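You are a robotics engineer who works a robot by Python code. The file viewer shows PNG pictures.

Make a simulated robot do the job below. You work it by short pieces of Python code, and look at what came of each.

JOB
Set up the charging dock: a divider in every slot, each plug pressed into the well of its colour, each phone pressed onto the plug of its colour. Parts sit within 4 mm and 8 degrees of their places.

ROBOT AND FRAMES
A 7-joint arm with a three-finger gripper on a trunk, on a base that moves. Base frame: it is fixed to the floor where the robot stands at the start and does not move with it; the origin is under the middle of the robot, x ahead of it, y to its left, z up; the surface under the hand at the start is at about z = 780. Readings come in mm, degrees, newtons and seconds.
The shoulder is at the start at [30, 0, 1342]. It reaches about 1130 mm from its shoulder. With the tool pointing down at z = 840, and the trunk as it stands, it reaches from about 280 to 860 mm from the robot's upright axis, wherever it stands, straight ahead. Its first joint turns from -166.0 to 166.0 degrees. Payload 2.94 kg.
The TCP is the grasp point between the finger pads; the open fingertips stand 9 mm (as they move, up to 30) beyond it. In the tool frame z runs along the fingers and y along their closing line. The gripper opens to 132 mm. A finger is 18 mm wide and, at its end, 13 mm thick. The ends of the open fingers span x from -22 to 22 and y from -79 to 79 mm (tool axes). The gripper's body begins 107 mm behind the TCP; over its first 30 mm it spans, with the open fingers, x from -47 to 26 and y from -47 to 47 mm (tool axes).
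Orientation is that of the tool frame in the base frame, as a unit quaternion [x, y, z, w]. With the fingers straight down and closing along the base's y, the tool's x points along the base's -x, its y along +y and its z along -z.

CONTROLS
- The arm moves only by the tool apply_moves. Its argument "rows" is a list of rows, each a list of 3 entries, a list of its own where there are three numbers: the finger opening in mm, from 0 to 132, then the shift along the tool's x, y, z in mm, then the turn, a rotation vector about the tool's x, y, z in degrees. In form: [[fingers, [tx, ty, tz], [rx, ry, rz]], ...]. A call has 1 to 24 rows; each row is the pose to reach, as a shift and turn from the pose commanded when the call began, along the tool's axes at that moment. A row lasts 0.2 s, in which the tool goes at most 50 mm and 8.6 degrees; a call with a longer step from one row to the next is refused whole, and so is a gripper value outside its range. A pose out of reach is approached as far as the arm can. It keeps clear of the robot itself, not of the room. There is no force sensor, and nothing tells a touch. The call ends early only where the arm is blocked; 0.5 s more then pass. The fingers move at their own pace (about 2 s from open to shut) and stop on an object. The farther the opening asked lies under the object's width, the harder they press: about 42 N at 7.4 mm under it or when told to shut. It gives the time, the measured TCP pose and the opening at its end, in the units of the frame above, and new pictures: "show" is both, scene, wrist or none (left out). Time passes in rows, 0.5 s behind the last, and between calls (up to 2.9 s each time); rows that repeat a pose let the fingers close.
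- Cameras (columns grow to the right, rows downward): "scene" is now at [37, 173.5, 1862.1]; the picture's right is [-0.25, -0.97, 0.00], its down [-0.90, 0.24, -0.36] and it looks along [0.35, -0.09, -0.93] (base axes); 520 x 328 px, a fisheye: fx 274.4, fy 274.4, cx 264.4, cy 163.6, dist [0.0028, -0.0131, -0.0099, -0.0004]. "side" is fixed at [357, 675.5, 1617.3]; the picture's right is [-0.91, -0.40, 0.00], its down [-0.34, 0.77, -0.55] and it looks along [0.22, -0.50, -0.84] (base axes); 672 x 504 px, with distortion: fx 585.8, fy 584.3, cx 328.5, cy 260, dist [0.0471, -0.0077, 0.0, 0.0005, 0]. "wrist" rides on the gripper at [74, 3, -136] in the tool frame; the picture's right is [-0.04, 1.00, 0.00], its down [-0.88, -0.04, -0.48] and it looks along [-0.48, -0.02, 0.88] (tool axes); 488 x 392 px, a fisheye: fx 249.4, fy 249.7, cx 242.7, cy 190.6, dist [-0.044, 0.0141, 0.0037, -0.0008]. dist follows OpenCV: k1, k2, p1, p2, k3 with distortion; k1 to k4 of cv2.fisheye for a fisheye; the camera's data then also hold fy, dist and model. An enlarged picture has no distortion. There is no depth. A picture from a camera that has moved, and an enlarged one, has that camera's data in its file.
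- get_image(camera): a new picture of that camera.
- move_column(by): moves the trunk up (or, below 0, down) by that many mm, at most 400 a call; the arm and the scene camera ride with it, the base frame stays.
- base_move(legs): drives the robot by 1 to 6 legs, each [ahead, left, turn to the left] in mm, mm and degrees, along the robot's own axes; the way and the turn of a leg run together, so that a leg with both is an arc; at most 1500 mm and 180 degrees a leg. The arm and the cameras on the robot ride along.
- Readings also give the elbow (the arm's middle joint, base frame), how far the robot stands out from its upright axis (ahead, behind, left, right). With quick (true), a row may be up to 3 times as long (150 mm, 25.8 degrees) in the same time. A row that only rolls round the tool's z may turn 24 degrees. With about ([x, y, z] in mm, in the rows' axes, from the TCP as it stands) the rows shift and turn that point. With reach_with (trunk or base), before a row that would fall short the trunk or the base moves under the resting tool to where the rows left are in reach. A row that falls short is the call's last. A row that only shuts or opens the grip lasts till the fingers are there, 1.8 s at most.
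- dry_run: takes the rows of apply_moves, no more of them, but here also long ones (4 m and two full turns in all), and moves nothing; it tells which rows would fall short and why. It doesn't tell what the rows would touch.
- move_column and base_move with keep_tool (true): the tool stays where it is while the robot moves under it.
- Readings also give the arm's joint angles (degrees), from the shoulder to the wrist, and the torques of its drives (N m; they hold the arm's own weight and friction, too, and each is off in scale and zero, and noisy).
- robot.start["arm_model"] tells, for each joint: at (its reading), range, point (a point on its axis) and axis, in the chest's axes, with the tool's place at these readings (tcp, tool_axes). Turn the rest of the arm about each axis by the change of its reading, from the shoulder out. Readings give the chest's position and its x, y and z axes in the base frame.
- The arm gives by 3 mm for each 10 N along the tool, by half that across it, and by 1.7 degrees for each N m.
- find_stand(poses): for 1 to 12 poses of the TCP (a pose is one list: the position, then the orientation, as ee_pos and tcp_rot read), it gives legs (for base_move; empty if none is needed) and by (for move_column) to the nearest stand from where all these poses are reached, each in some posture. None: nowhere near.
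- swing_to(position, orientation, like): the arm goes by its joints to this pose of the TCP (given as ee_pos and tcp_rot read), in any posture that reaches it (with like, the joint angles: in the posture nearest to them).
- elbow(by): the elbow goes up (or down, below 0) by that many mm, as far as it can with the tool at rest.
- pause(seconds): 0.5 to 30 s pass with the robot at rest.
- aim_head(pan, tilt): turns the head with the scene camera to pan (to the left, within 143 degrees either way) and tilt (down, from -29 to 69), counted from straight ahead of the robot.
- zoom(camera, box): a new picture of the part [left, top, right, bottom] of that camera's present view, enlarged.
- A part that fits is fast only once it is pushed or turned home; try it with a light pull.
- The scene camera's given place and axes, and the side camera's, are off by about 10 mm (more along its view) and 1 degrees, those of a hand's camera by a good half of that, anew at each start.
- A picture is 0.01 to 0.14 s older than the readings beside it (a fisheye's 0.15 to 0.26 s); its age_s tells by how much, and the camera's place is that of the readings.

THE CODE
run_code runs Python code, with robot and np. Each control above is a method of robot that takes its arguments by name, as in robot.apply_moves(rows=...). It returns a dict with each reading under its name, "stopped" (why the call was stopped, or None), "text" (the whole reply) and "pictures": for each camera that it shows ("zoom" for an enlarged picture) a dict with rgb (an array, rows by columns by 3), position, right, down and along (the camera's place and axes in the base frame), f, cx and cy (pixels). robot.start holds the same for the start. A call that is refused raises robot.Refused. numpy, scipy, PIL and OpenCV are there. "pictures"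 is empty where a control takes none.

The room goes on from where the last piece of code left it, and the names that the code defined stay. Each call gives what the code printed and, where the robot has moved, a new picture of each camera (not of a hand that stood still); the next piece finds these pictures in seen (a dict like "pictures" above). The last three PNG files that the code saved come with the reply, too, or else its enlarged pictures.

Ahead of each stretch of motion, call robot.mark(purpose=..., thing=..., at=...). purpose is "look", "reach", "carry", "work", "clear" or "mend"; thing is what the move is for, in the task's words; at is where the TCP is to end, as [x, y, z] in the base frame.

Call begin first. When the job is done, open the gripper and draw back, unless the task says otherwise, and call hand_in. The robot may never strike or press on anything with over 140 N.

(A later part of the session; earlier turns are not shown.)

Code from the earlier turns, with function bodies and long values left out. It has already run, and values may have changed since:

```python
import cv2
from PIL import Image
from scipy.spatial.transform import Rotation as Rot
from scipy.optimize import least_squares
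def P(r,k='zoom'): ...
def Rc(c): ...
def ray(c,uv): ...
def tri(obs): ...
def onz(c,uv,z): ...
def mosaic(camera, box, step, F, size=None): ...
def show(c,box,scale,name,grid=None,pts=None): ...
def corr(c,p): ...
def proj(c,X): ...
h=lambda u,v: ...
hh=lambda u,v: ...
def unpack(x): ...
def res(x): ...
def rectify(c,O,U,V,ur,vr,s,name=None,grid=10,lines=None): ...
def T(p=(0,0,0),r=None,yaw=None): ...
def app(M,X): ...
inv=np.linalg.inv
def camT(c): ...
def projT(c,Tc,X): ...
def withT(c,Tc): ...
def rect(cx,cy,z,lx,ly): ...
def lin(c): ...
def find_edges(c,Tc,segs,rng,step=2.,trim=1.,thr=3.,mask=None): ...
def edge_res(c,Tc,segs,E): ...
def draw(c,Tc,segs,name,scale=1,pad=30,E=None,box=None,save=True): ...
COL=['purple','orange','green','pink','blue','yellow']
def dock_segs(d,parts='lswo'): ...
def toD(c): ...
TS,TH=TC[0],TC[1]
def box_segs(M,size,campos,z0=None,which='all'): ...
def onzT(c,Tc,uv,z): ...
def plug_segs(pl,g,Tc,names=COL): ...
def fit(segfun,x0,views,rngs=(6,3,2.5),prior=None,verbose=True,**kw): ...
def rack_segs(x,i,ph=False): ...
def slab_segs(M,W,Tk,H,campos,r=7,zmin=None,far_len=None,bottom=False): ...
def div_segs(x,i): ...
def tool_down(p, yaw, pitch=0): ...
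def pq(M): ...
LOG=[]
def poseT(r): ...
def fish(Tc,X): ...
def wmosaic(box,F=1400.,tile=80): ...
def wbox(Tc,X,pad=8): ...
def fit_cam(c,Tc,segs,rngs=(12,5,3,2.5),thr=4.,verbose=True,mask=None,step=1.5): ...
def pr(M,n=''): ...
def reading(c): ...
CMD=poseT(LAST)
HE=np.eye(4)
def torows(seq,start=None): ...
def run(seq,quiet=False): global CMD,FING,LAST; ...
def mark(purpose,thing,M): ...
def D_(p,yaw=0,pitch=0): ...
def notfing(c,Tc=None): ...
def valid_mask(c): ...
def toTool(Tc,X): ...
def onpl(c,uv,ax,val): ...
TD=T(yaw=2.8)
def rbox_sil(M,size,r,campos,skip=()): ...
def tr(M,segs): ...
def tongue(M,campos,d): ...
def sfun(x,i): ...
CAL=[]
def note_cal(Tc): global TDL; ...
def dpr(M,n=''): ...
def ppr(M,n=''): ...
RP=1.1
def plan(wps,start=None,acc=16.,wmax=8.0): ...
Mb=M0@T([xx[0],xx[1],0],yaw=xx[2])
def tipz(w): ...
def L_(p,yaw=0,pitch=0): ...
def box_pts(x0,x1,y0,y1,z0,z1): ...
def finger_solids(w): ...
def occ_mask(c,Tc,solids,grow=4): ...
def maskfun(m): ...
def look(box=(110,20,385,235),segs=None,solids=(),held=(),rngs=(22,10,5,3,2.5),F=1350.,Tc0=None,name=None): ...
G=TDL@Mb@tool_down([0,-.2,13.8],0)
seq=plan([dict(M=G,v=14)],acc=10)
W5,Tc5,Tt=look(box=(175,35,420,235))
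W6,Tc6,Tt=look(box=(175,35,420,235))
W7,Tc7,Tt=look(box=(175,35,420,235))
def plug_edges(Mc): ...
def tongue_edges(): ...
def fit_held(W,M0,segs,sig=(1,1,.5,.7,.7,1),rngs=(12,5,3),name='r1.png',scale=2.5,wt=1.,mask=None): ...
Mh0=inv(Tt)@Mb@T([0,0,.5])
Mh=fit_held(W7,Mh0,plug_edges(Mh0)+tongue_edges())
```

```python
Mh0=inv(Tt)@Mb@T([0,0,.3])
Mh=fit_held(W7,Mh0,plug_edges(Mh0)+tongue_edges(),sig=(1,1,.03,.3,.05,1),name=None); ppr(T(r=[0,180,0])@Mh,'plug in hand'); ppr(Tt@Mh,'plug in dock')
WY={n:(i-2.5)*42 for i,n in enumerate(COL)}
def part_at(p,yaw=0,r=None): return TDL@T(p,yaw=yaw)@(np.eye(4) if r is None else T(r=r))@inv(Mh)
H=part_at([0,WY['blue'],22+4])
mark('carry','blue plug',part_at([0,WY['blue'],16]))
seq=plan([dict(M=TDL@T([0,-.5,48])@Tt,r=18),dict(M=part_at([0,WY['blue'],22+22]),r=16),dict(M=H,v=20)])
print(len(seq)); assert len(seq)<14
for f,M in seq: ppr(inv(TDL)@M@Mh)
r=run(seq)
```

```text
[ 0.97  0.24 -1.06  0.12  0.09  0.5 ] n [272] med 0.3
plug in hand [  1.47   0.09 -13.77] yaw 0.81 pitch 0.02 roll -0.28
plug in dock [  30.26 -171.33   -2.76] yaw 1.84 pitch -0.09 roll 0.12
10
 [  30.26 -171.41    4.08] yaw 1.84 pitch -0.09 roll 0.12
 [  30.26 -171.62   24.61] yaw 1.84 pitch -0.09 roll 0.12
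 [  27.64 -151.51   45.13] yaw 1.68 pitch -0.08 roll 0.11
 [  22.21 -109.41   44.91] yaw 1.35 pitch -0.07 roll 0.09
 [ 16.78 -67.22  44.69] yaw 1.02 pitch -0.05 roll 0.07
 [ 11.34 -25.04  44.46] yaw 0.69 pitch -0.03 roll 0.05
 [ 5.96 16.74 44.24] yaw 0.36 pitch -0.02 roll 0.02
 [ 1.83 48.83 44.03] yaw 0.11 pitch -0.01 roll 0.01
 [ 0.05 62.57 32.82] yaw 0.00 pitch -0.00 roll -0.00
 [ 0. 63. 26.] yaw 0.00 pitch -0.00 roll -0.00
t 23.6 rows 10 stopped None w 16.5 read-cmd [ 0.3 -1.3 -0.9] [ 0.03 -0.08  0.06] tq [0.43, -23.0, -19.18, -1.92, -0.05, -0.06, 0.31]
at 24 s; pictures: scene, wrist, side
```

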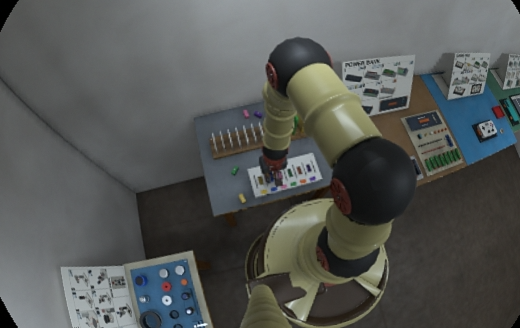

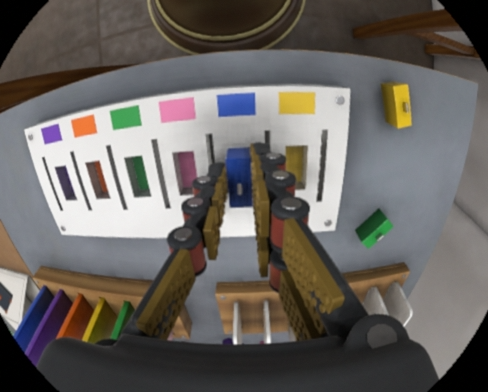

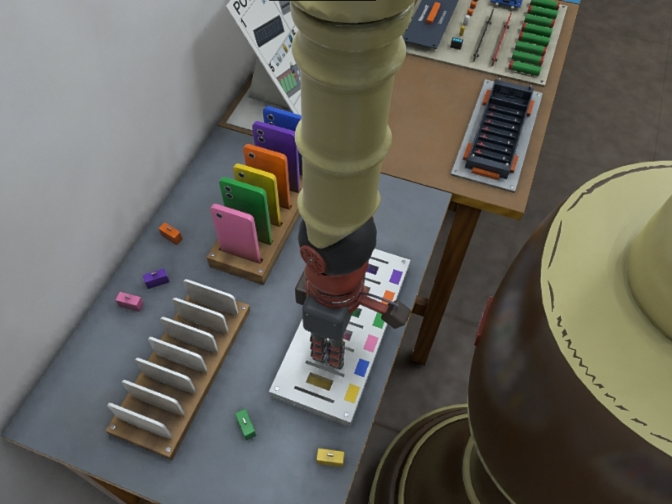

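```python
def fit(segfun,x0,views,rngs=(6,3,2.5),prior=None,verbose=True,**kw):
    x=np.array(x0,float)
    for rng in rngs:
        Es=[find_edges(c,t,segfun(x,i),rng*kk,**kw) for i,(c,t,kk) in enumerate(views)]; cs=max(.5,rng/6)
        def g(y): return np.concatenate([edge_res(c,t,segfun(y,i),E) for i,((c,t,kk),E) in enumerate(zip(views,Es)) if len(E[0])])
        def f(y):
            r=g(y); r=np.sign(r)*cs*np.sqrt(np.log1p((r/cs)**2))
            return r if prior is None else np.r_[r,prior(y)]
        s=least_squares(f,x); x=s.x
    if verbose: print(x,'n',[len(E[0]) for E in Es],'med',round(np.median(abs(g(x))),2))
    return x,Es
def fit_held(W,M0,segs,sig=(1,1,.5,.7,.7,1),rngs=(12,5,3),name='r1.png',scale=2.5,mask=None,extra=()):
    sig=np.array(sig,float)
    f=lambda x,i:tr(M0@T(x[:3],x[3:]),segs)
    x,Es=fit(f,np.zeros(6),[(W,HE,1)],rngs=rngs,prior=lambda y:2.*y/sig,trim=.3,step=.5,mask=mask)
    M=M0@T(x[:3],x[3:])
    if name: draw(W,HE,tr(M,segs)+list(extra),name,scale,E=Es[0],pad=60)
    return M
FLIP=T(r=[0,180,0])
Mh6=fit_held(W7,Mh0,plug_edges(Mh0)+tongue_edges(),sig=(1,1,.1,.3,.1,1),name=None); ppr(FLIP@Mh6,'at pick')
def solid(M,size): return app(M,box_pts(-size[0]/2,size[0]/2,-size[1]/2,size[1]/2,-size[2],0))
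W8,Tc8,Tt=look(box=(110,75,360,245),held=[solid(Mh,(38,18,23))])
Mh=fit_held(W8,Mh6,plug_edges(Mh6)+tongue_edges(),sig=(1,1,.2,.5,.2,1),extra=tr(inv(Tt),rect(0,WY['blue'],0,37,17))); ppr(FLIP@Mh,'plug in hand'); ppr(Tt@Mh@T([0,0,-22]),'plug bottom in dock')
Mf=fit_held(W8,Mh6,plug_edges(Mh6)+tongue_edges(),sig=(3,3,3,3,3,3),name=None); ppr(Tt@Mf@T([0,0,-22]),'free fit')
MS4=mosaic('side',[280,310,392,394],(112,84),3500.); Mp=Tt@Mh
draw(MS4,TS,tr(Mp,rbox_sil(Mp,(36,16,22),RP,TS[:3,3])),'r2.png',3,pad=80);
```

```text
[ 0.57  0.25 -0.01 -0.02 -0.    0.07] n [288] med 0.75
at pick [  1.07   0.1  -12.73] yaw 0.37 pitch 0.12 roll -0.43
cam fit n 905 inl 883 med 0.18
tool [-3.59 62.63 39.87] yaw -0.69 pitch 0.38 roll 0.14
  off plan (dock axes) [-2.12 -0.24  0.1 ] rot(tool) [ 0.14 -0.41 -0.12]
[-0.14 -0.    0.05 -0.04  0.03 -0.33] n [287] med 0.41
plug in hand [  0.93   0.1  -12.68] yaw 0.04 pitch 0.09 roll -0.47
plug bottom in dock [-2.39 62.62  5.2 ] yaw -0.65 pitch 0.47 roll -0.32
[ 0.22  0.01  0.06 -0.08  1.67 -0.33] n [288] med 0.42
free fit [-2.67 62.62  5.22] yaw -0.65 pitch -1.17 roll -0.37
at 24 s; pictures: r1.png, r2.png
```

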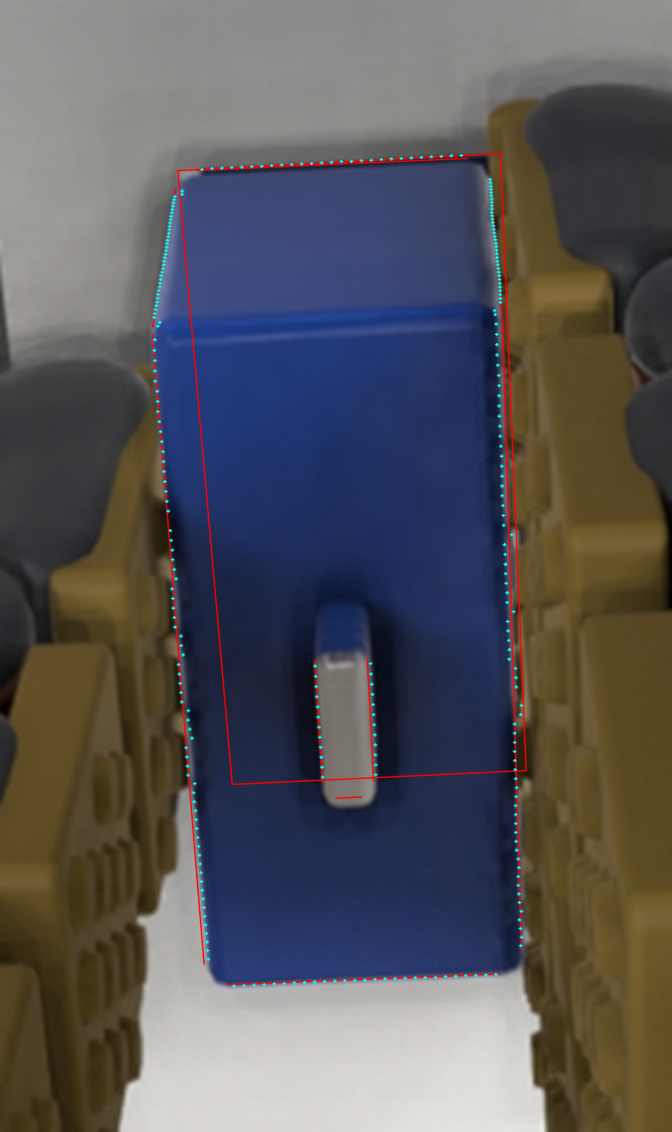

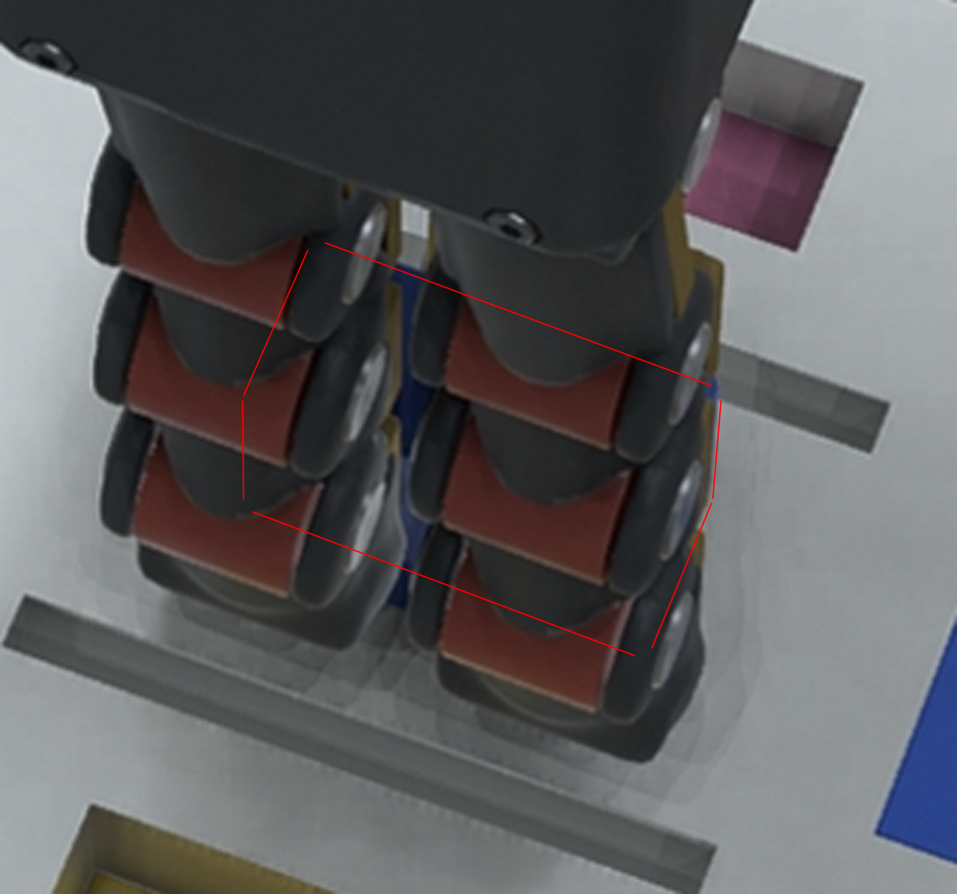

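```python
Mh=Mh6@T([0,0,0],yaw=-.15)
A=part_at([0,WY['blue'],22+1.5])
r=run(plan([dict(M=A,v=5)],acc=5))
W9,Tc9,Tt=look(box=(110,75,360,245),held=[solid(Mh,(38,18,23))]); ppr(Tt@Mh@T([0,0,-22]),'plug bottom in dock')
draw(W9,HE,tr(Mh,plug_edges(Mh))+tr(inv(Tt),rect(0,WY['blue'],0,37,17)),'r1.png',2.5,pad=60);
```

```text
t 24.4 rows 2 stopped None w 16.0 read-cmd [0.2 0.9 1.3] [ 0.3  -0.01  0.07] tq [0.34, -24.09, -19.06, -2.13, 0.06, -0.08, 0.26]
cam fit n 900 inl 881 med 0.18
tool [-0.08 62.34 35.09] yaw -0.15 pitch -0.24 roll 0.21
  off plan (dock axes) [ 0.96 -0.46 -1.14] rot(tool) [ 0.22  0.12 -0.07]
plug bottom in dock [ 0.88 62.4   0.36] yaw 0.07 pitch -0.12 roll -0.22
at 24 s; pictures: scene, wrist, side, r1.png
```

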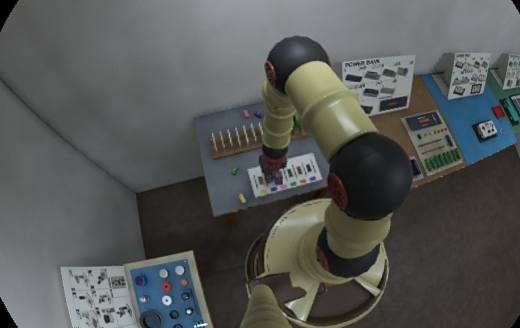

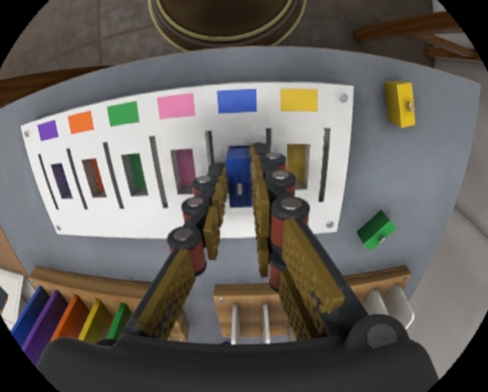

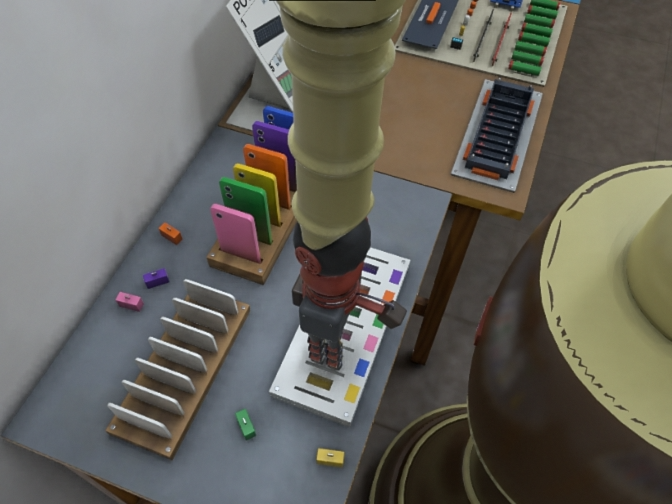

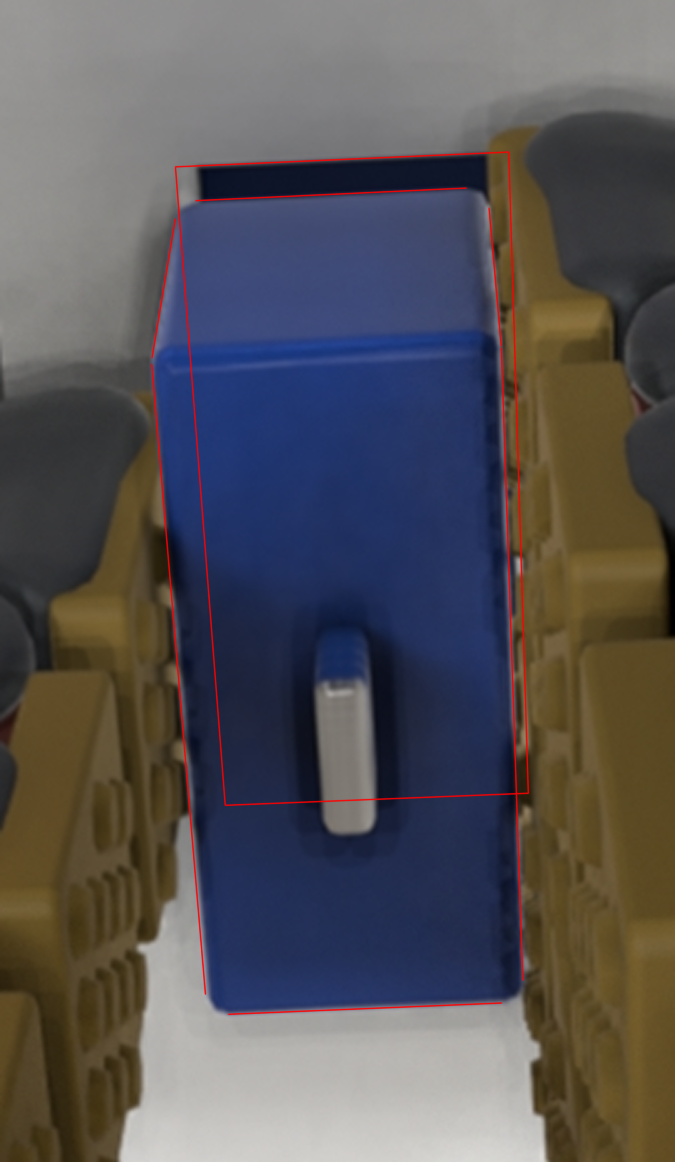

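```python
def avg_TDL(idx,wts=None):
    """mean dock pose in the commanded frame from the given calibration entries, referred to the last tool pose"""
    Tt=CAL[idx[-1]][1]; Cs=[CAL[i][0]@inv(CAL[i][1])@Tt for i in idx]
    w=np.ones(len(idx)) if wts is None else np.array(wts,float); w/=w.sum()
    C=np.eye(4); C[:3,3]=sum(wi*c[:3,3] for wi,c in zip(w,Cs)); C[:3,:3]=Rot.from_matrix([c[:3,:3] for c in Cs]).mean(w).as_matrix()
    return C@inv(Tt)
TDL=avg_TDL([-2,-1],[.4,.6])
seq=[(13,part_at([0,WY['blue'],22+z])) for z in (0.3,-1.2,-2.7,-4.2)]
r=run(seq)
W10,Tc10,Tt=look(box=(110,75,360,245),held=[solid(Mh,(38,18,23))]); ppr(Tt@Mh@T([0,0,-22]),'plug bottom in dock')
draw(W10,HE,tr(Mh,plug_edges(Mh))+tr(inv(Tt),rect(0,WY['blue'],0,37,17)),'r1.png',2.5,pad=60);
```

```text
t 25.5 rows 4 stopped None w 16.0 read-cmd [ 0.6 -0.3 -0.1] [-0.14 -0.06 -0.09] tq [0.93, -22.54, -19.59, -2.14, -0.17, -0.27, 0.33]
cam fit n 880 inl 861 med 0.18
tool [-0.75 63.1  33.57] yaw -0.18 pitch 0.04 roll 0.62
  off plan (dock axes) [0.29 0.3  3.04] rot(tool) [-0.19 -0.16 -0.04]
plug bottom in dock [ 0.38 63.42 -1.15] yaw 0.04 pitch 0.16 roll 0.19
at 25 s; pictures: scene, wrist, side, r1.png
```

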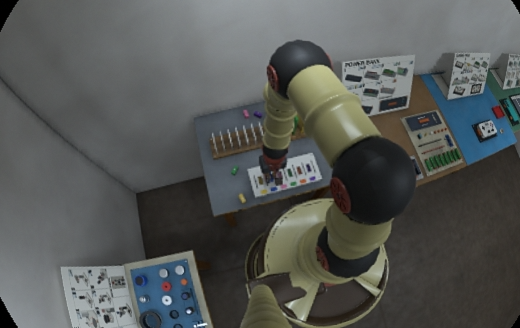

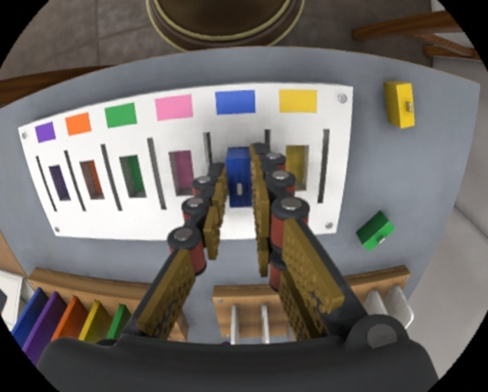

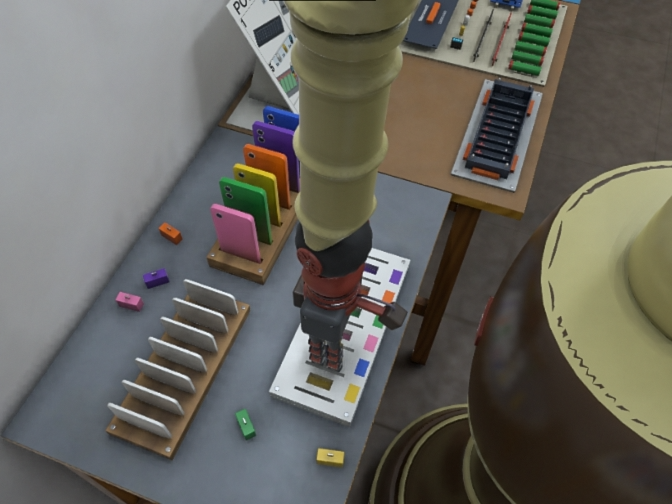

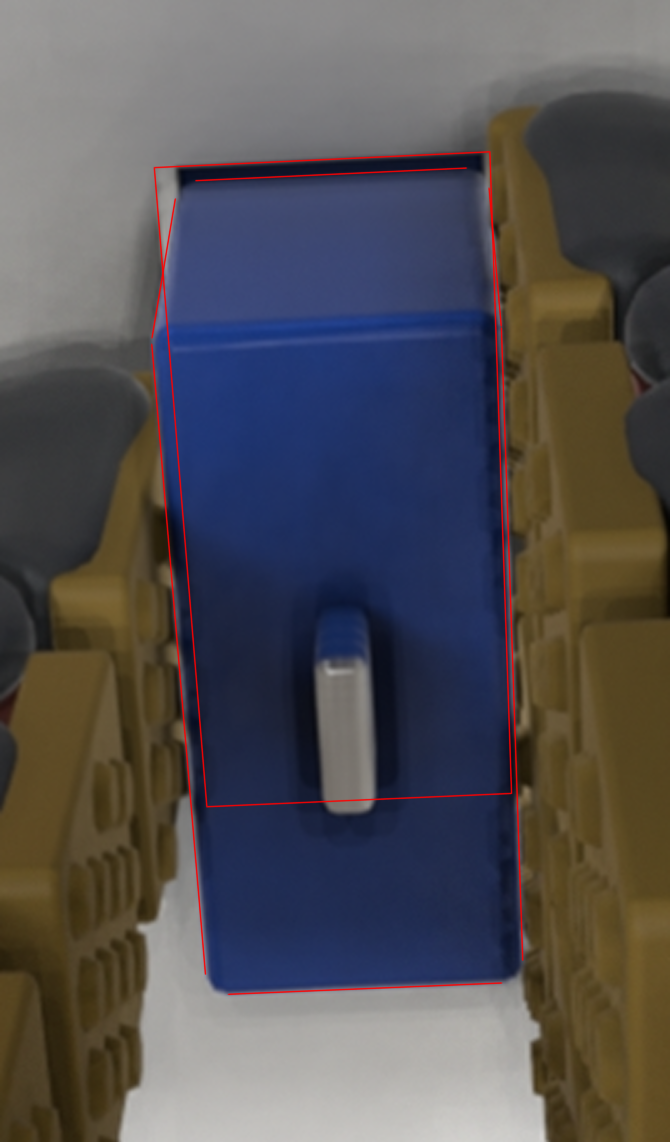

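```python
pr(inv(CMD)@reading(W10),'read-cmd at W10')
W11,Tc11,Tt=look(box=(110,75,360,245),held=[solid(Mh,(38,18,23))]); ppr(Tt@Mh@T([0,0,-22]),'plug bottom in dock')
pr(inv(CMD)@reading(W11),'read-cmd at W11')
g=robot.get_image(camera='wrist'); print(g.keys(), g['pictures']['wrist']['age_s'])
for C,Tt_ in CAL: 
    X=C@inv(Tt_); D=inv(TD)@C; print(Tt_[:3,3].round(1),'actual-cmd',(Tt_[:3,3]-D[:3,3]).round(2),Rot.from_matrix(Tt_[:3,:3]@D[:3,:3].T).as_rotvec(degrees=True).round(2))
for C,r_ in LOG: print(r_['time'],(inv(TD)@poseT(r_))[:3,3]-(inv(TD)@C)[:3,3],r_['joint torques'])
```

```text
read-cmd at W10 [ 0.22  0.05 -1.52] [ 0.13 -0.1   0.01]
cam fit n 880 inl 860 med 0.18
tool [-0.75 63.1  33.57] yaw -0.18 pitch 0.04 roll 0.62
  off plan (dock axes) [-0. -0. -0.] rot(tool) [-0. -0.  0.]
plug bottom in dock [ 0.38 63.42 -1.16] yaw 0.04 pitch 0.16 roll 0.19
read-cmd at W11 [ 0.22  0.05 -1.52] [ 0.13 -0.1   0.01]
dict_keys(['stopped', 'text', 'taken', 'pictures']) 0.172
[   3.4 -225.9   63.9] actual-cmd [0.36 0.08 0.27] [-0.07  0.28  0.01]
[   8.9 -220.8   19.5] actual-cmd [1.85 1.29 1.33] [-0.21  0.23  0.01]
[  29.7 -171.1   36.8] actual-cmd [2.29 1.89 0.87] [-0.36  0.28  0.17]
[  29.3 -172.5   11.9] actual-cmd [2.14 0.99 0.98] [ 0.02  0.21 -0.15]
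[  28.8 -171.5   11. ] actual-cmd [1.69 1.98 0.09] [ 0.04  0.41 -0.13]
[  28.8 -171.5   11. ] actual-cmd [1.69 1.98 0.09] [ 0.04  0.41 -0.13]
[-3.6 62.6 39.9] actual-cmd [0.31 1.79 0.58] [-0.1   0.   -0.01]
[-0.1 62.3 35.1] actual-cmd [ 1.27  1.32 -0.56] [-0.32  0.12  0.06]
[-0.8 63.1 33.6] actual-cmd [1.16 1.78 2.93] [-0.04 -0.08  0.07]
[-0.8 63.1 33.6] actual-cmd [1.16 1.78 2.93] [-0.04 -0.08  0.07]
5.4 [-2.5  -0.89  3.27] [0.42, -27.49, -21.33, -3.25, -0.01, 0.07, 0.25]
10.8 [-0.65 -0.08  0.  ] [0.36, -29.09, -20.52, -3.12, -0.54, -0.05, 0.66]
16.0 [-1.33  0.92  2.35] [0.41, -29.26, -20.32, -2.78, -0.01, -0.06, 0.34]
17.4 [-0.95  0.3   0.46] [0.16, -28.67, -19.56, -2.61, -0.25, -0.05, 0.47]
19.0 [-0.28 -0.95  1.68] [0.02, -28.36, -18.49, -1.93, -0.09, 0.26, 0.32]
20.4 [-1.41  0.51  0.58] [0.18, -29.13, -19.98, -2.22, -0.13, -0.12, 0.34]
23.6 [-0.37 -1.32  0.91] [0.43, -23.0, -19.18, -1.92, -0.05, -0.06, 0.31]
24.4 [-0.19  0.87 -1.25] [0.34, -24.09, -19.06, -2.13, 0.06, -0.08, 0.26]
25.5 [-0.57 -0.28  0.07] [0.93, -22.54, -19.59, -2.14, -0.17, -0.27, 0.33]
at 25 s; pictures: 274_zoom.png, 275_zoom.png, 276_zoom.png
```

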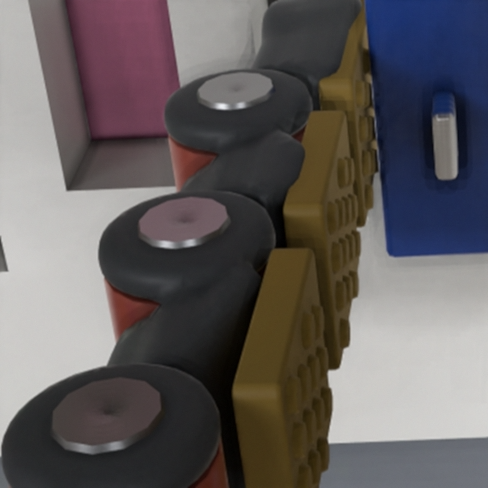

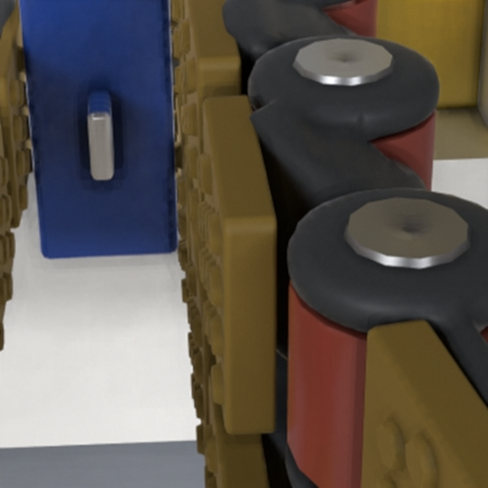

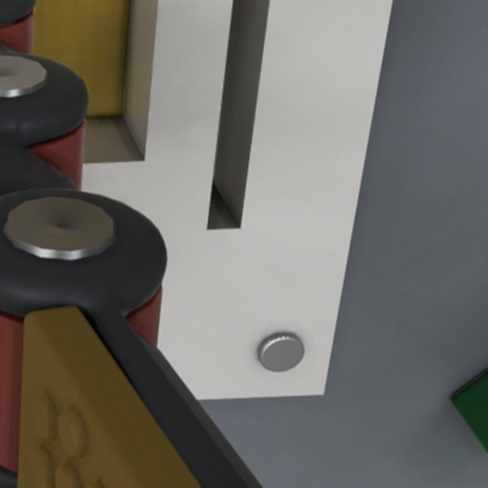

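```python
MS5=mosaic('side',[280,310,392,394],(112,84),3500.)
Ta=CAL[6][1]; Tb=CAL[-1][1]
A=rectify(withT(MS4,TS),app(Ta,[0,30,0]),Ta[:3,0],Ta[:3,2],(-35,35),(-110,30),6,None,grid=10)
B=rectify(withT(MS5,TS),app(Tb,[0,30,0]),Tb[:3,0],Tb[:3,2],(-35,35),(-110,30),6,None,grid=10)
Image.fromarray(np.hstack([A,B])).save('r1.png')
ga,gb=[cv2.cvtColor(x[300:780,60:360],cv2.COLOR_RGB2GRAY).astype(np.float32) for x in (A,B)]
print(np.array(cv2.phaseCorrelate(ga,gb,cv2.createHanningWindow(ga.shape[::-1],cv2.CV_32F))[0])/6)
```

```text
[0.55 4.12]
at 25 s; pictures: r1.png
```

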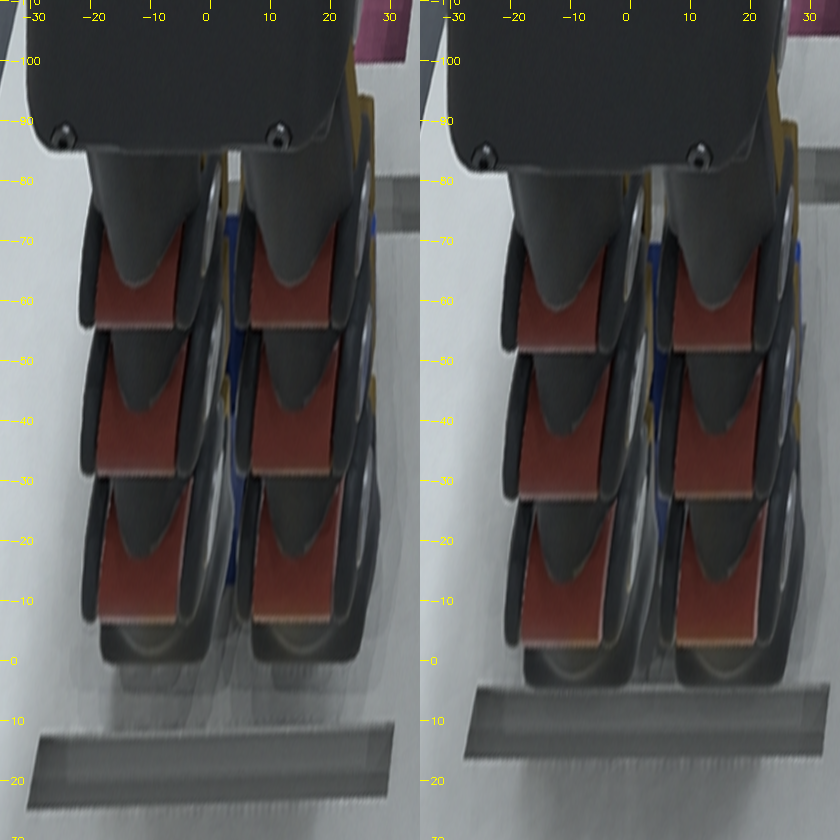

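```python
r=robot.pause(seconds=.5); LAST=r; print(r['time'],r['joint torques']); pr(inv(CMD)@poseT(r),'read-cmd')
W12,Tc12,Tt=look(box=(110,75,360,245),held=[solid(Mh,(38,18,23))]); ppr(Tt@Mh@T([0,0,-22]),'plug bottom in dock')
draw(W12,HE,tr(Mh,plug_edges(Mh))+tr(inv(Tt),rect(0,WY['blue'],0,37,17)),'r1.png',2,pad=60);
MS6=mosaic('side',[280,310,392,394],(112,84),3500.); Tb=Tt
B=rectify(withT(MS6,TS),app(Tb,[0,30,0]),Tb[:3,0],Tb[:3,2],(-35,35),(-110,30),6,None,grid=10)
ga,gb=[cv2.cvtColor(x[300:780,60:360],cv2.COLOR_RGB2GRAY).astype(np.float32) for x in (A,B)]
print(np.array(cv2.phaseCorrelate(ga,gb,cv2.createHanningWindow(ga.shape[::-1],cv2.CV_32F))[0])/6)
print(np.abs(MS6['rgb'].astype(int)-MS5['rgb']).mean())
```

```text
26.0 [0.8, -24.24, -19.54, -2.78, -0.02, -0.39, 0.3]
read-cmd [ 0.57 -0.28 -0.07] [-0.14 -0.06 -0.09]
cam fit n 862 inl 843 med 0.18
tool [-1.09 62.62 30.73] yaw -0.16 pitch -0.14 roll 0.65
  off plan (dock axes) [-0.34 -0.48 -2.84] rot(tool) [-0.03  0.17 -0.02]
plug bottom in dock [-0.06 62.95 -3.99] yaw 0.06 pitch -0.02 roll 0.22
[0.06 2.49]
0.9381386332702388
at 26 s; pictures: scene, wrist, side, r1.png
```

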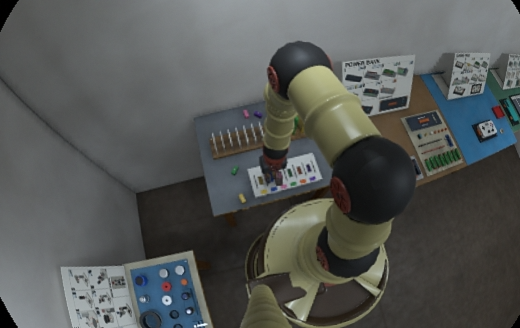

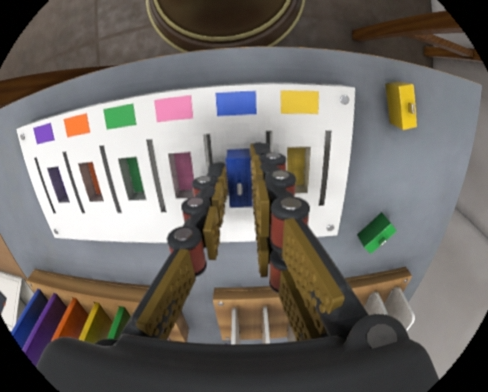

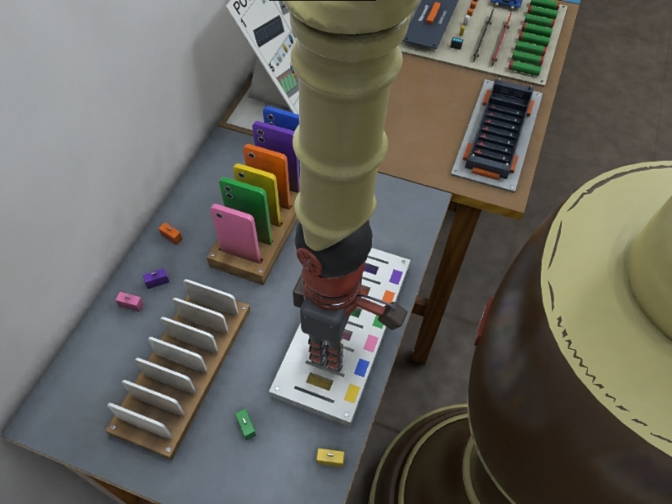

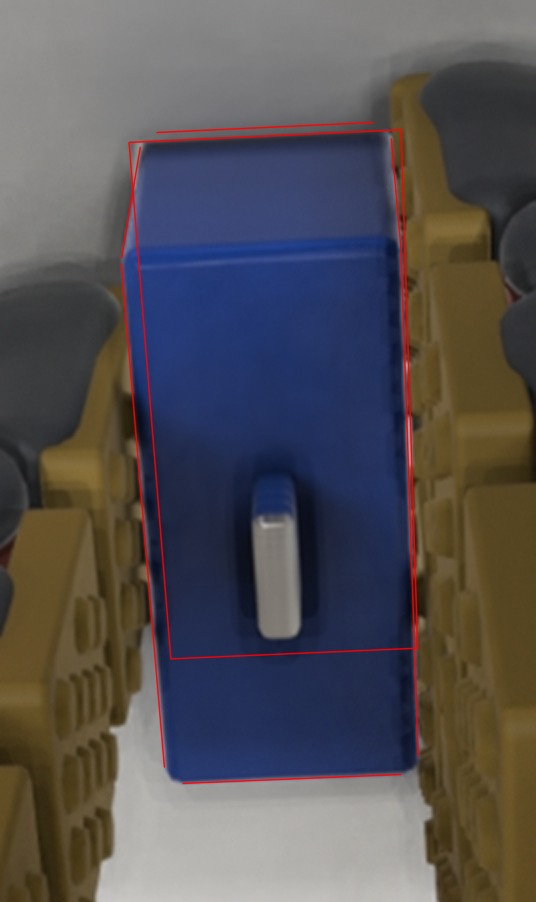

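```python
def settle():
    global LAST
    LAST=robot.pause(seconds=.5); return LAST
A=part_at([0,WY['blue'],22-5.0])
r=run([(13,A),(20,A)]); settle()
W13,Tc13,Tt=look(box=(110,75,360,245),held=[solid(Mh,(38,18,23))])
def plug_z(W,Tc,n,z0,name='r1.png',free=False):
    M0=T([0,WY[n],z0]); cam=Tc[:3,3]
    s=rbox_sil(M0,(36,16,22),RP,cam); s=[q for q in s if min(q[0][2],q[1][2])>-3]+tongue_edges()
    x,Es=fit(lambda x,i:tr(M0@T(x[:3],yaw=x[3]),s),np.zeros(4),[(W,Tc,1)],rngs=(12,5,3),prior=lambda y:2*y/np.array([.1,.5,5,1]),trim=.3,step=.5,verbose=False)
    M=M0@T(x[:3],yaw=x[3]); ppr(M,n+' plug top')
    if name: draw(W,Tc,tr(M,s)+rect(0,WY[n],0,37,17),name,2,E=Es[0],pad=60)
    return M
plug_z(W13,Tc13,'blue',9);
```

```text
t 26.6 rows 2 stopped None w 20.4 read-cmd [ 0.3 -0.3 -0.7] [-0.25  0.07 -0.15] tq [0.46, -22.45, -19.21, -2.1, -0.05, -0.34, 0.38]
cam fit n 835 inl 817 med 0.18
tool [-0.78 62.85 30.29] yaw -0.18 pitch -0.17 roll 0.53
  off plan (dock axes) [0.26 0.05 0.56] rot(tool) [-0.11  0.05 -0.04]
blue plug top [ 0.03 62.93 17.4 ] yaw -0.03 pitch -0.00 roll 0.00
at 27 s; pictures: scene, wrist, side, r1.png
```

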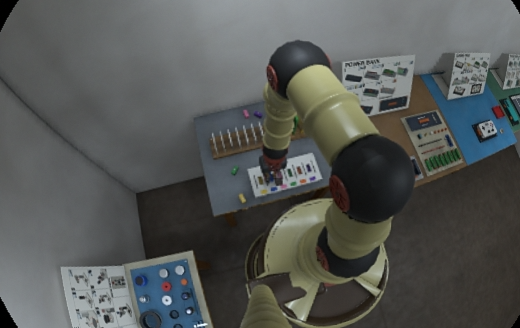

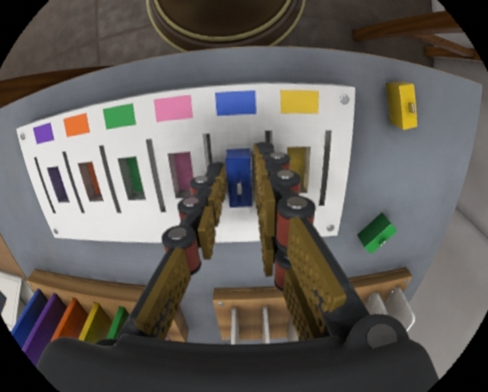

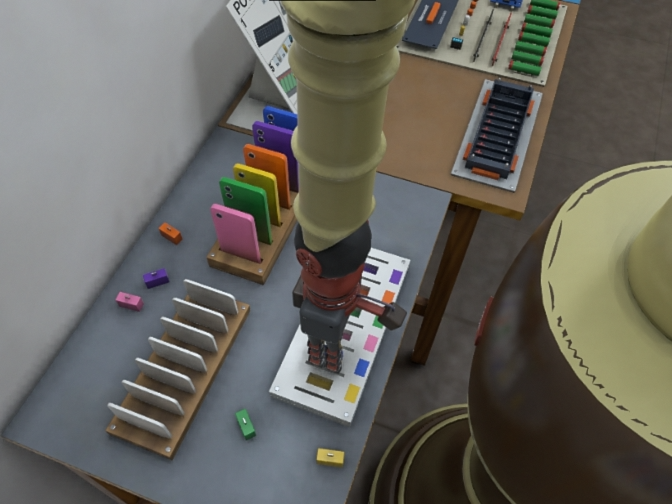

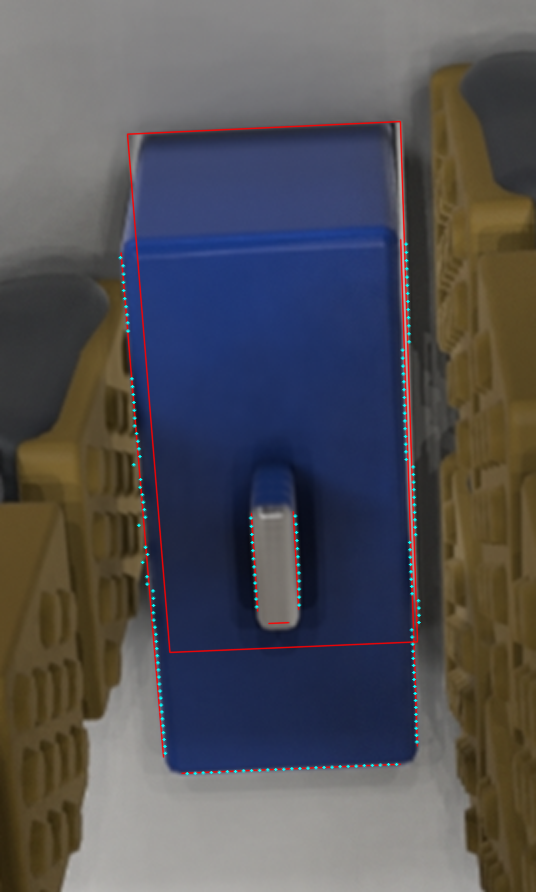

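```python
A=L_([-.3,WY['blue'],39.0])
mark('work','blue plug',L_([0,WY['blue'],29.5]))
r=run(plan([dict(M=A,v=10)],acc=10)+[(11.5,A)]); settle()
W14,Tc14,Tt=look(box=(110,75,360,245),held=[solid(Mh,(38,18,23))])
plug_z(W14,Tc14,'blue',17);
cw=withT(W14,HE)
a=rectify(cw,np.array([22.,0,0]),np.array([0,1.,0]),np.array([0,0,1.]),(-5,40),(-50,40),9,None,grid=5)
b=rectify(cw,np.array([9.,0,0]),np.array([0,1.,0]),np.array([0,0,1.]),(-40,5),(-50,40),9,None,grid=5)
Image.fromarray(np.hstack([b,a])).save('r2.png')
```

```text
t 28.9 rows 3 stopped None w 15.9 read-cmd [-0.9  0.5 -1.1] [ 0.26 -0.08  0.14] tq [0.24, -22.61, -16.08, 0.03, 0.05, 0.8, 0.34]
cam fit n 927 inl 908 med 0.17
tool [ 0.07 63.45 38.23] yaw -0.16 pitch 0.23 roll -0.43
  off plan (dock axes) [ 0.37  0.45 -0.77] rot(tool) [ 0.43 -0.23  0.17]
blue plug top [ 0.02 63.39 17.27] yaw 0.08 pitch -0.00 roll 0.00
at 29 s; pictures: scene, wrist, side, r1.png, r2.png
```

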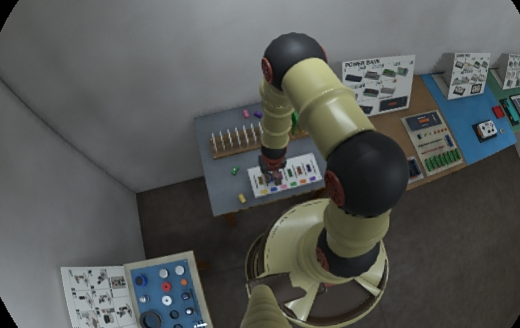

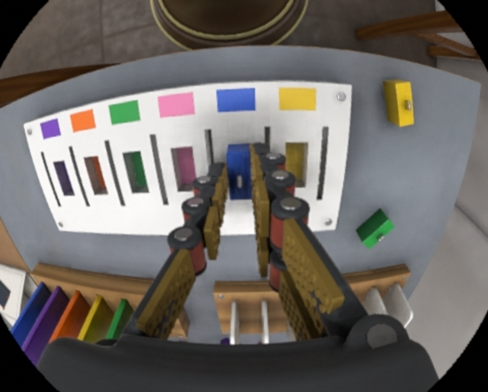

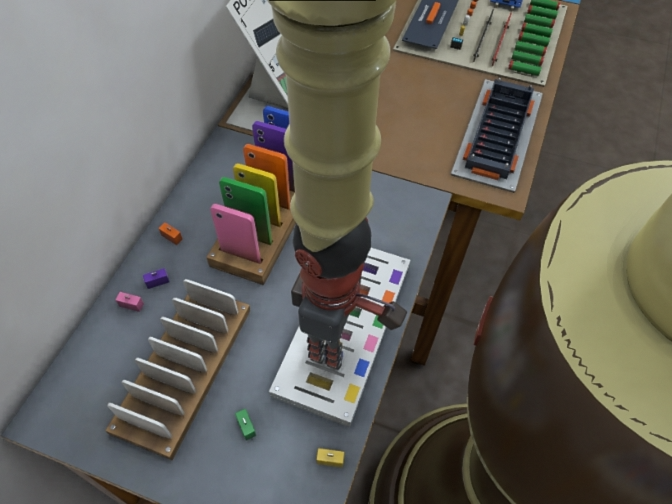

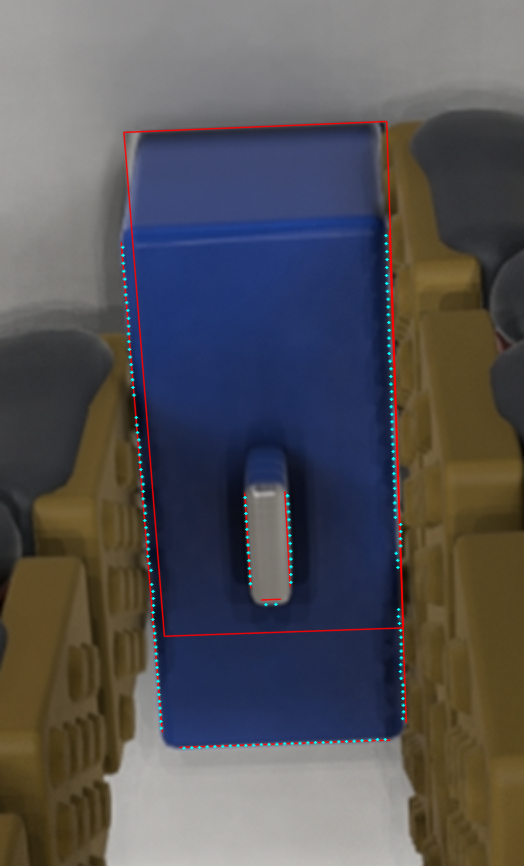

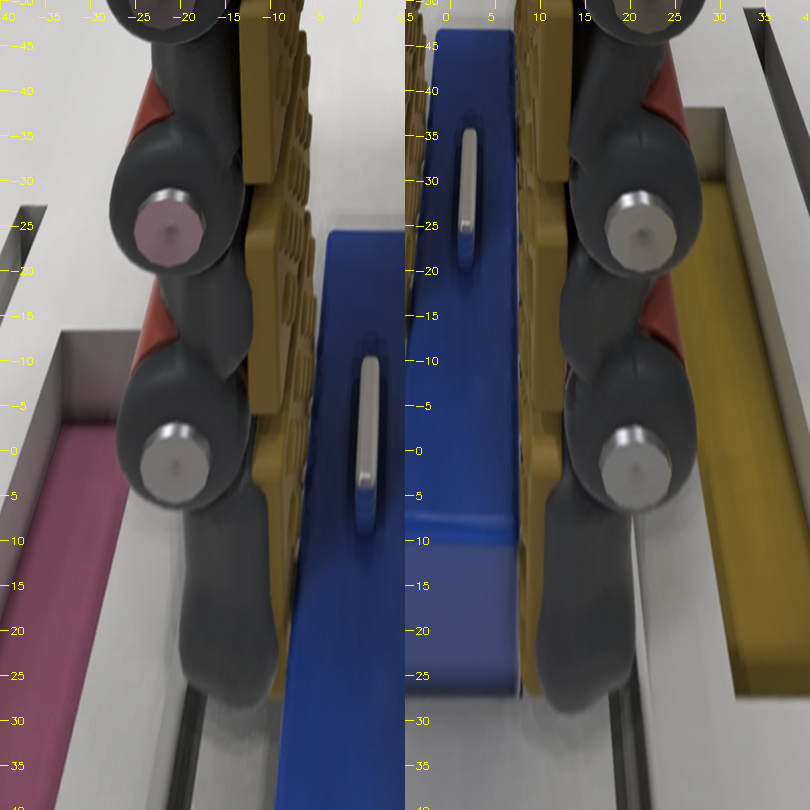

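```python
C0=CMD.copy(); TDk=TDL.copy()
def dz(C,z,dx=0,dy=0): return TDk@T([dx,dy,z])@inv(TDk)@C
r=run([(11.5,dz(C0,-z)) for z in (3,6,9,11.5,13)]); settle(); print(LAST['joint torques'])
W15,Tc15,Tt=look(box=(110,75,360,245),held=[solid(Mh,(38,18,23))])
plug_z(W15,Tc15,'blue',Tt[2,3]-21);
```

```text
t 30.6 rows 5 stopped None w 15.9 read-cmd [-0.2 -0.5 -4.6] [ 0.03 -0.08  0.03] tq [0.91, -18.69, -14.12, -0.42, -0.1, -0.05, 0.23]
[0.85, -18.59, -15.2, -0.89, 0.0, -0.07, 0.27]
cam fit n 867 inl 850 med 0.17
tool [ 0.21 63.2  29.86] yaw -0.17 pitch 0.11 roll -0.18
  off plan (dock axes) [ 0.14 -0.25  4.63] rot(tool) [-0.25  0.13  0.01]
blue plug top [ 0.03 63.26  8.91] yaw 0.27 pitch -0.00 roll 0.00
at 31 s; pictures: scene, wrist, side, r1.png
```

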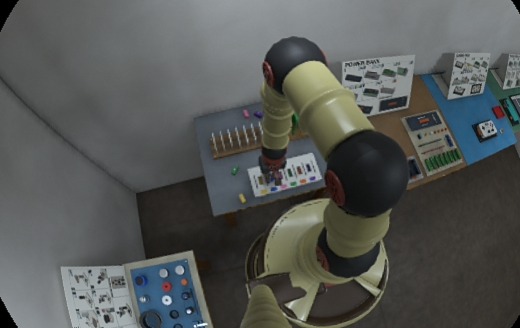

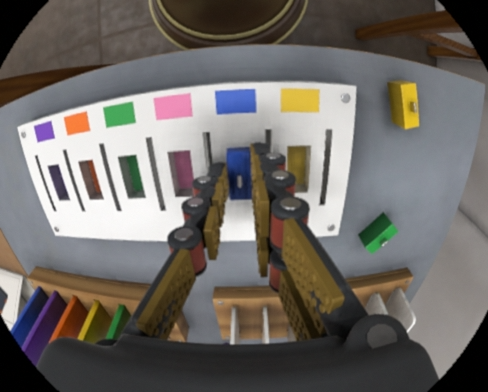

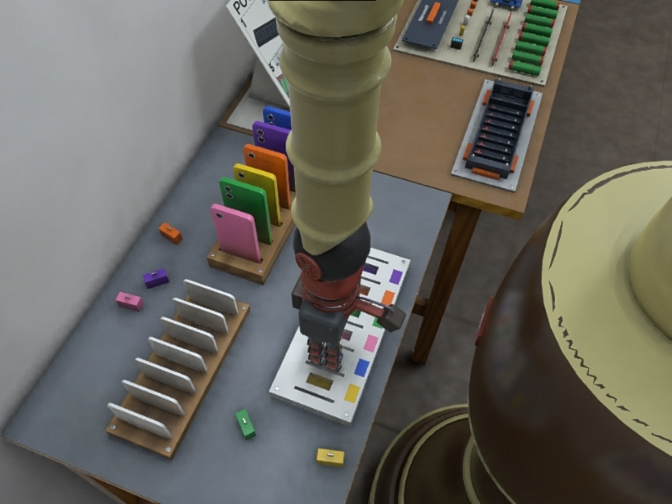

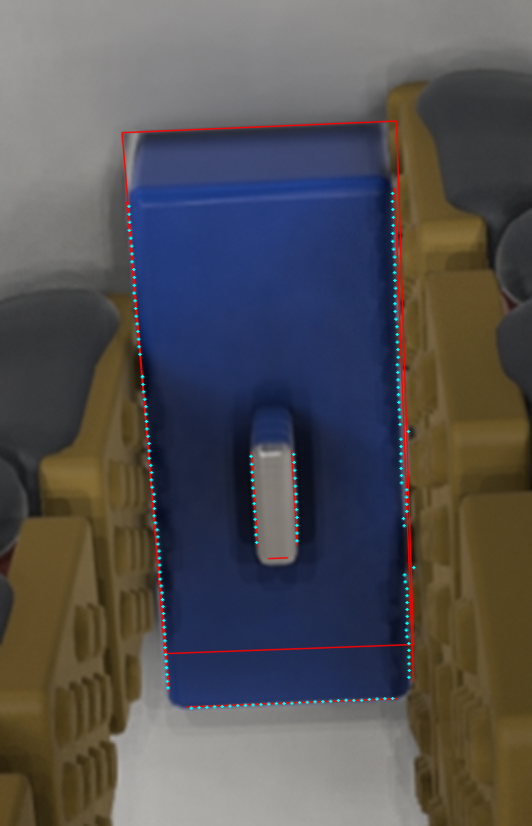

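```python
r=run([(11.5,dz(C0,-z)) for z in (15,17)]); settle(); print(LAST['joint torques'])
W16,Tc16,Tt=look(box=(110,75,360,245),held=[solid(Mh,(38,18,23))],Tc0=Tc15)
plug_z(W16,Tc16,'blue',8.5);
```

```text
t 31.6 rows 2 stopped None w 15.9 read-cmd [-0.3 -0.6 -8.5] [-0.09  0.03  0.03] tq [-0.41, -15.23, -9.53, -1.6, 0.04, -0.09, 0.4]
[-0.23, -14.34, -10.61, -1.79, -0.05, -0.25, 0.33]
cam fit n 867 inl 852 med 0.18
tool [ 0.24 63.19 29.74] yaw -0.17 pitch 0.05 roll -0.14
  off plan (dock axes) [ 0.03 -0.01 -0.11] rot(tool) [-0.05  0.05 -0.  ]
blue plug top [ 0.03 63.25  8.8 ] yaw 0.28 pitch -0.00 roll 0.00
at 32 s; pictures: scene, wrist, side, r1.png
```

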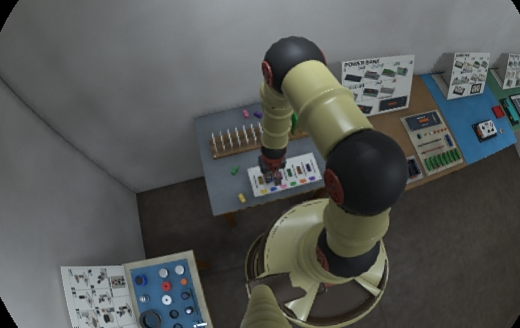

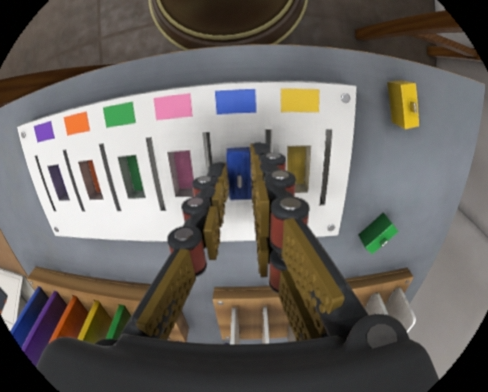

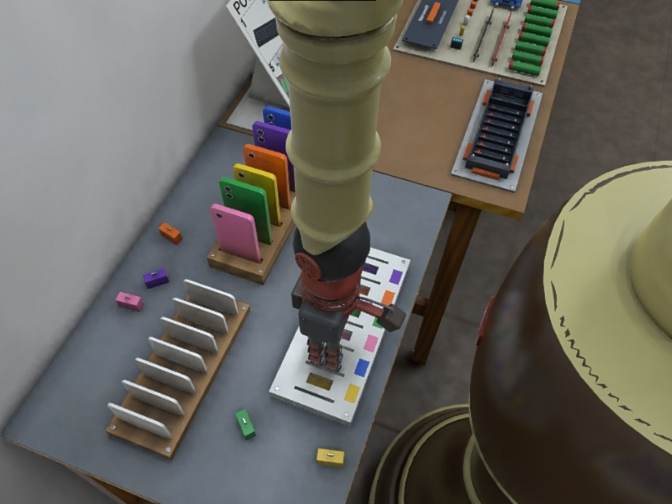

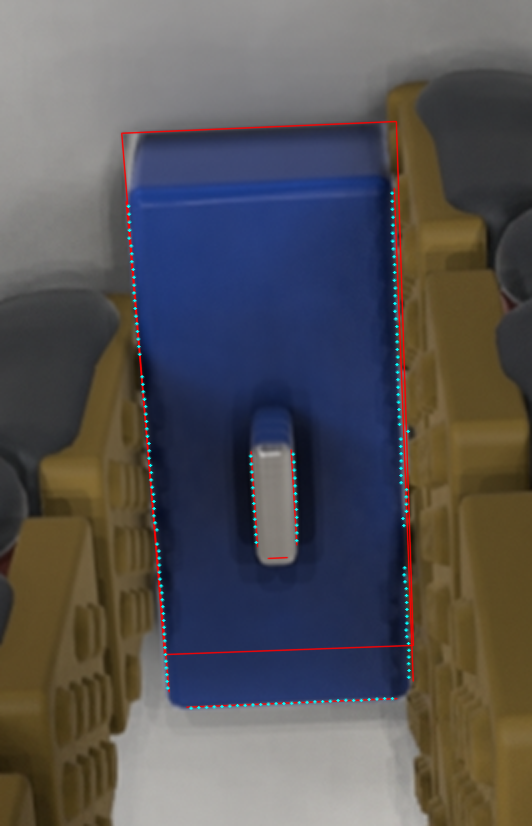

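```python
MS7=mosaic('side',[280,310,392,394],(112,84),3500.)
r=run([(11.5,dz(C0,-z)) for z in (12,8,5.9)]); settle(); print(LAST['joint torques'])
W17,Tc17,Tt=look(box=(110,75,360,245),held=[solid(Mh,(38,18,23))],Tc0=Tc16)
plug_z(W17,Tc17,'blue',9);
Mp=T([0,63,8]); draw(MS7,TS,tr(Mp,rbox_sil(Mp,(36,16,22),RP,TS[:3,3]))+tr(CAL[-2][1],rect(13,14.5,29.74,18,13)),'r2.png',3,pad=60);
```

```text
t 33.0 rows 3 stopped None w 15.9 read-cmd [-0.1 -0.5  2.5] [-0.09 -0.08  0.03] tq [0.32, -24.02, -18.56, 1.43, 0.06, 0.92, 0.34]
[0.72, -24.78, -17.12, 1.32, -0.03, 1.03, 0.35]
cam fit n 868 inl 852 med 0.18
tool [ 0.07 63.2  29.93] yaw -0.21 pitch 0.28 roll -0.22
  off plan (dock axes) [-0.17  0.    0.18] rot(tool) [ 0.08 -0.23  0.03]
blue plug top [ 0.03 63.25  8.91] yaw 0.22 pitch -0.00 roll 0.00
at 34 s; pictures: scene, wrist, side, r1.png, r2.png
```

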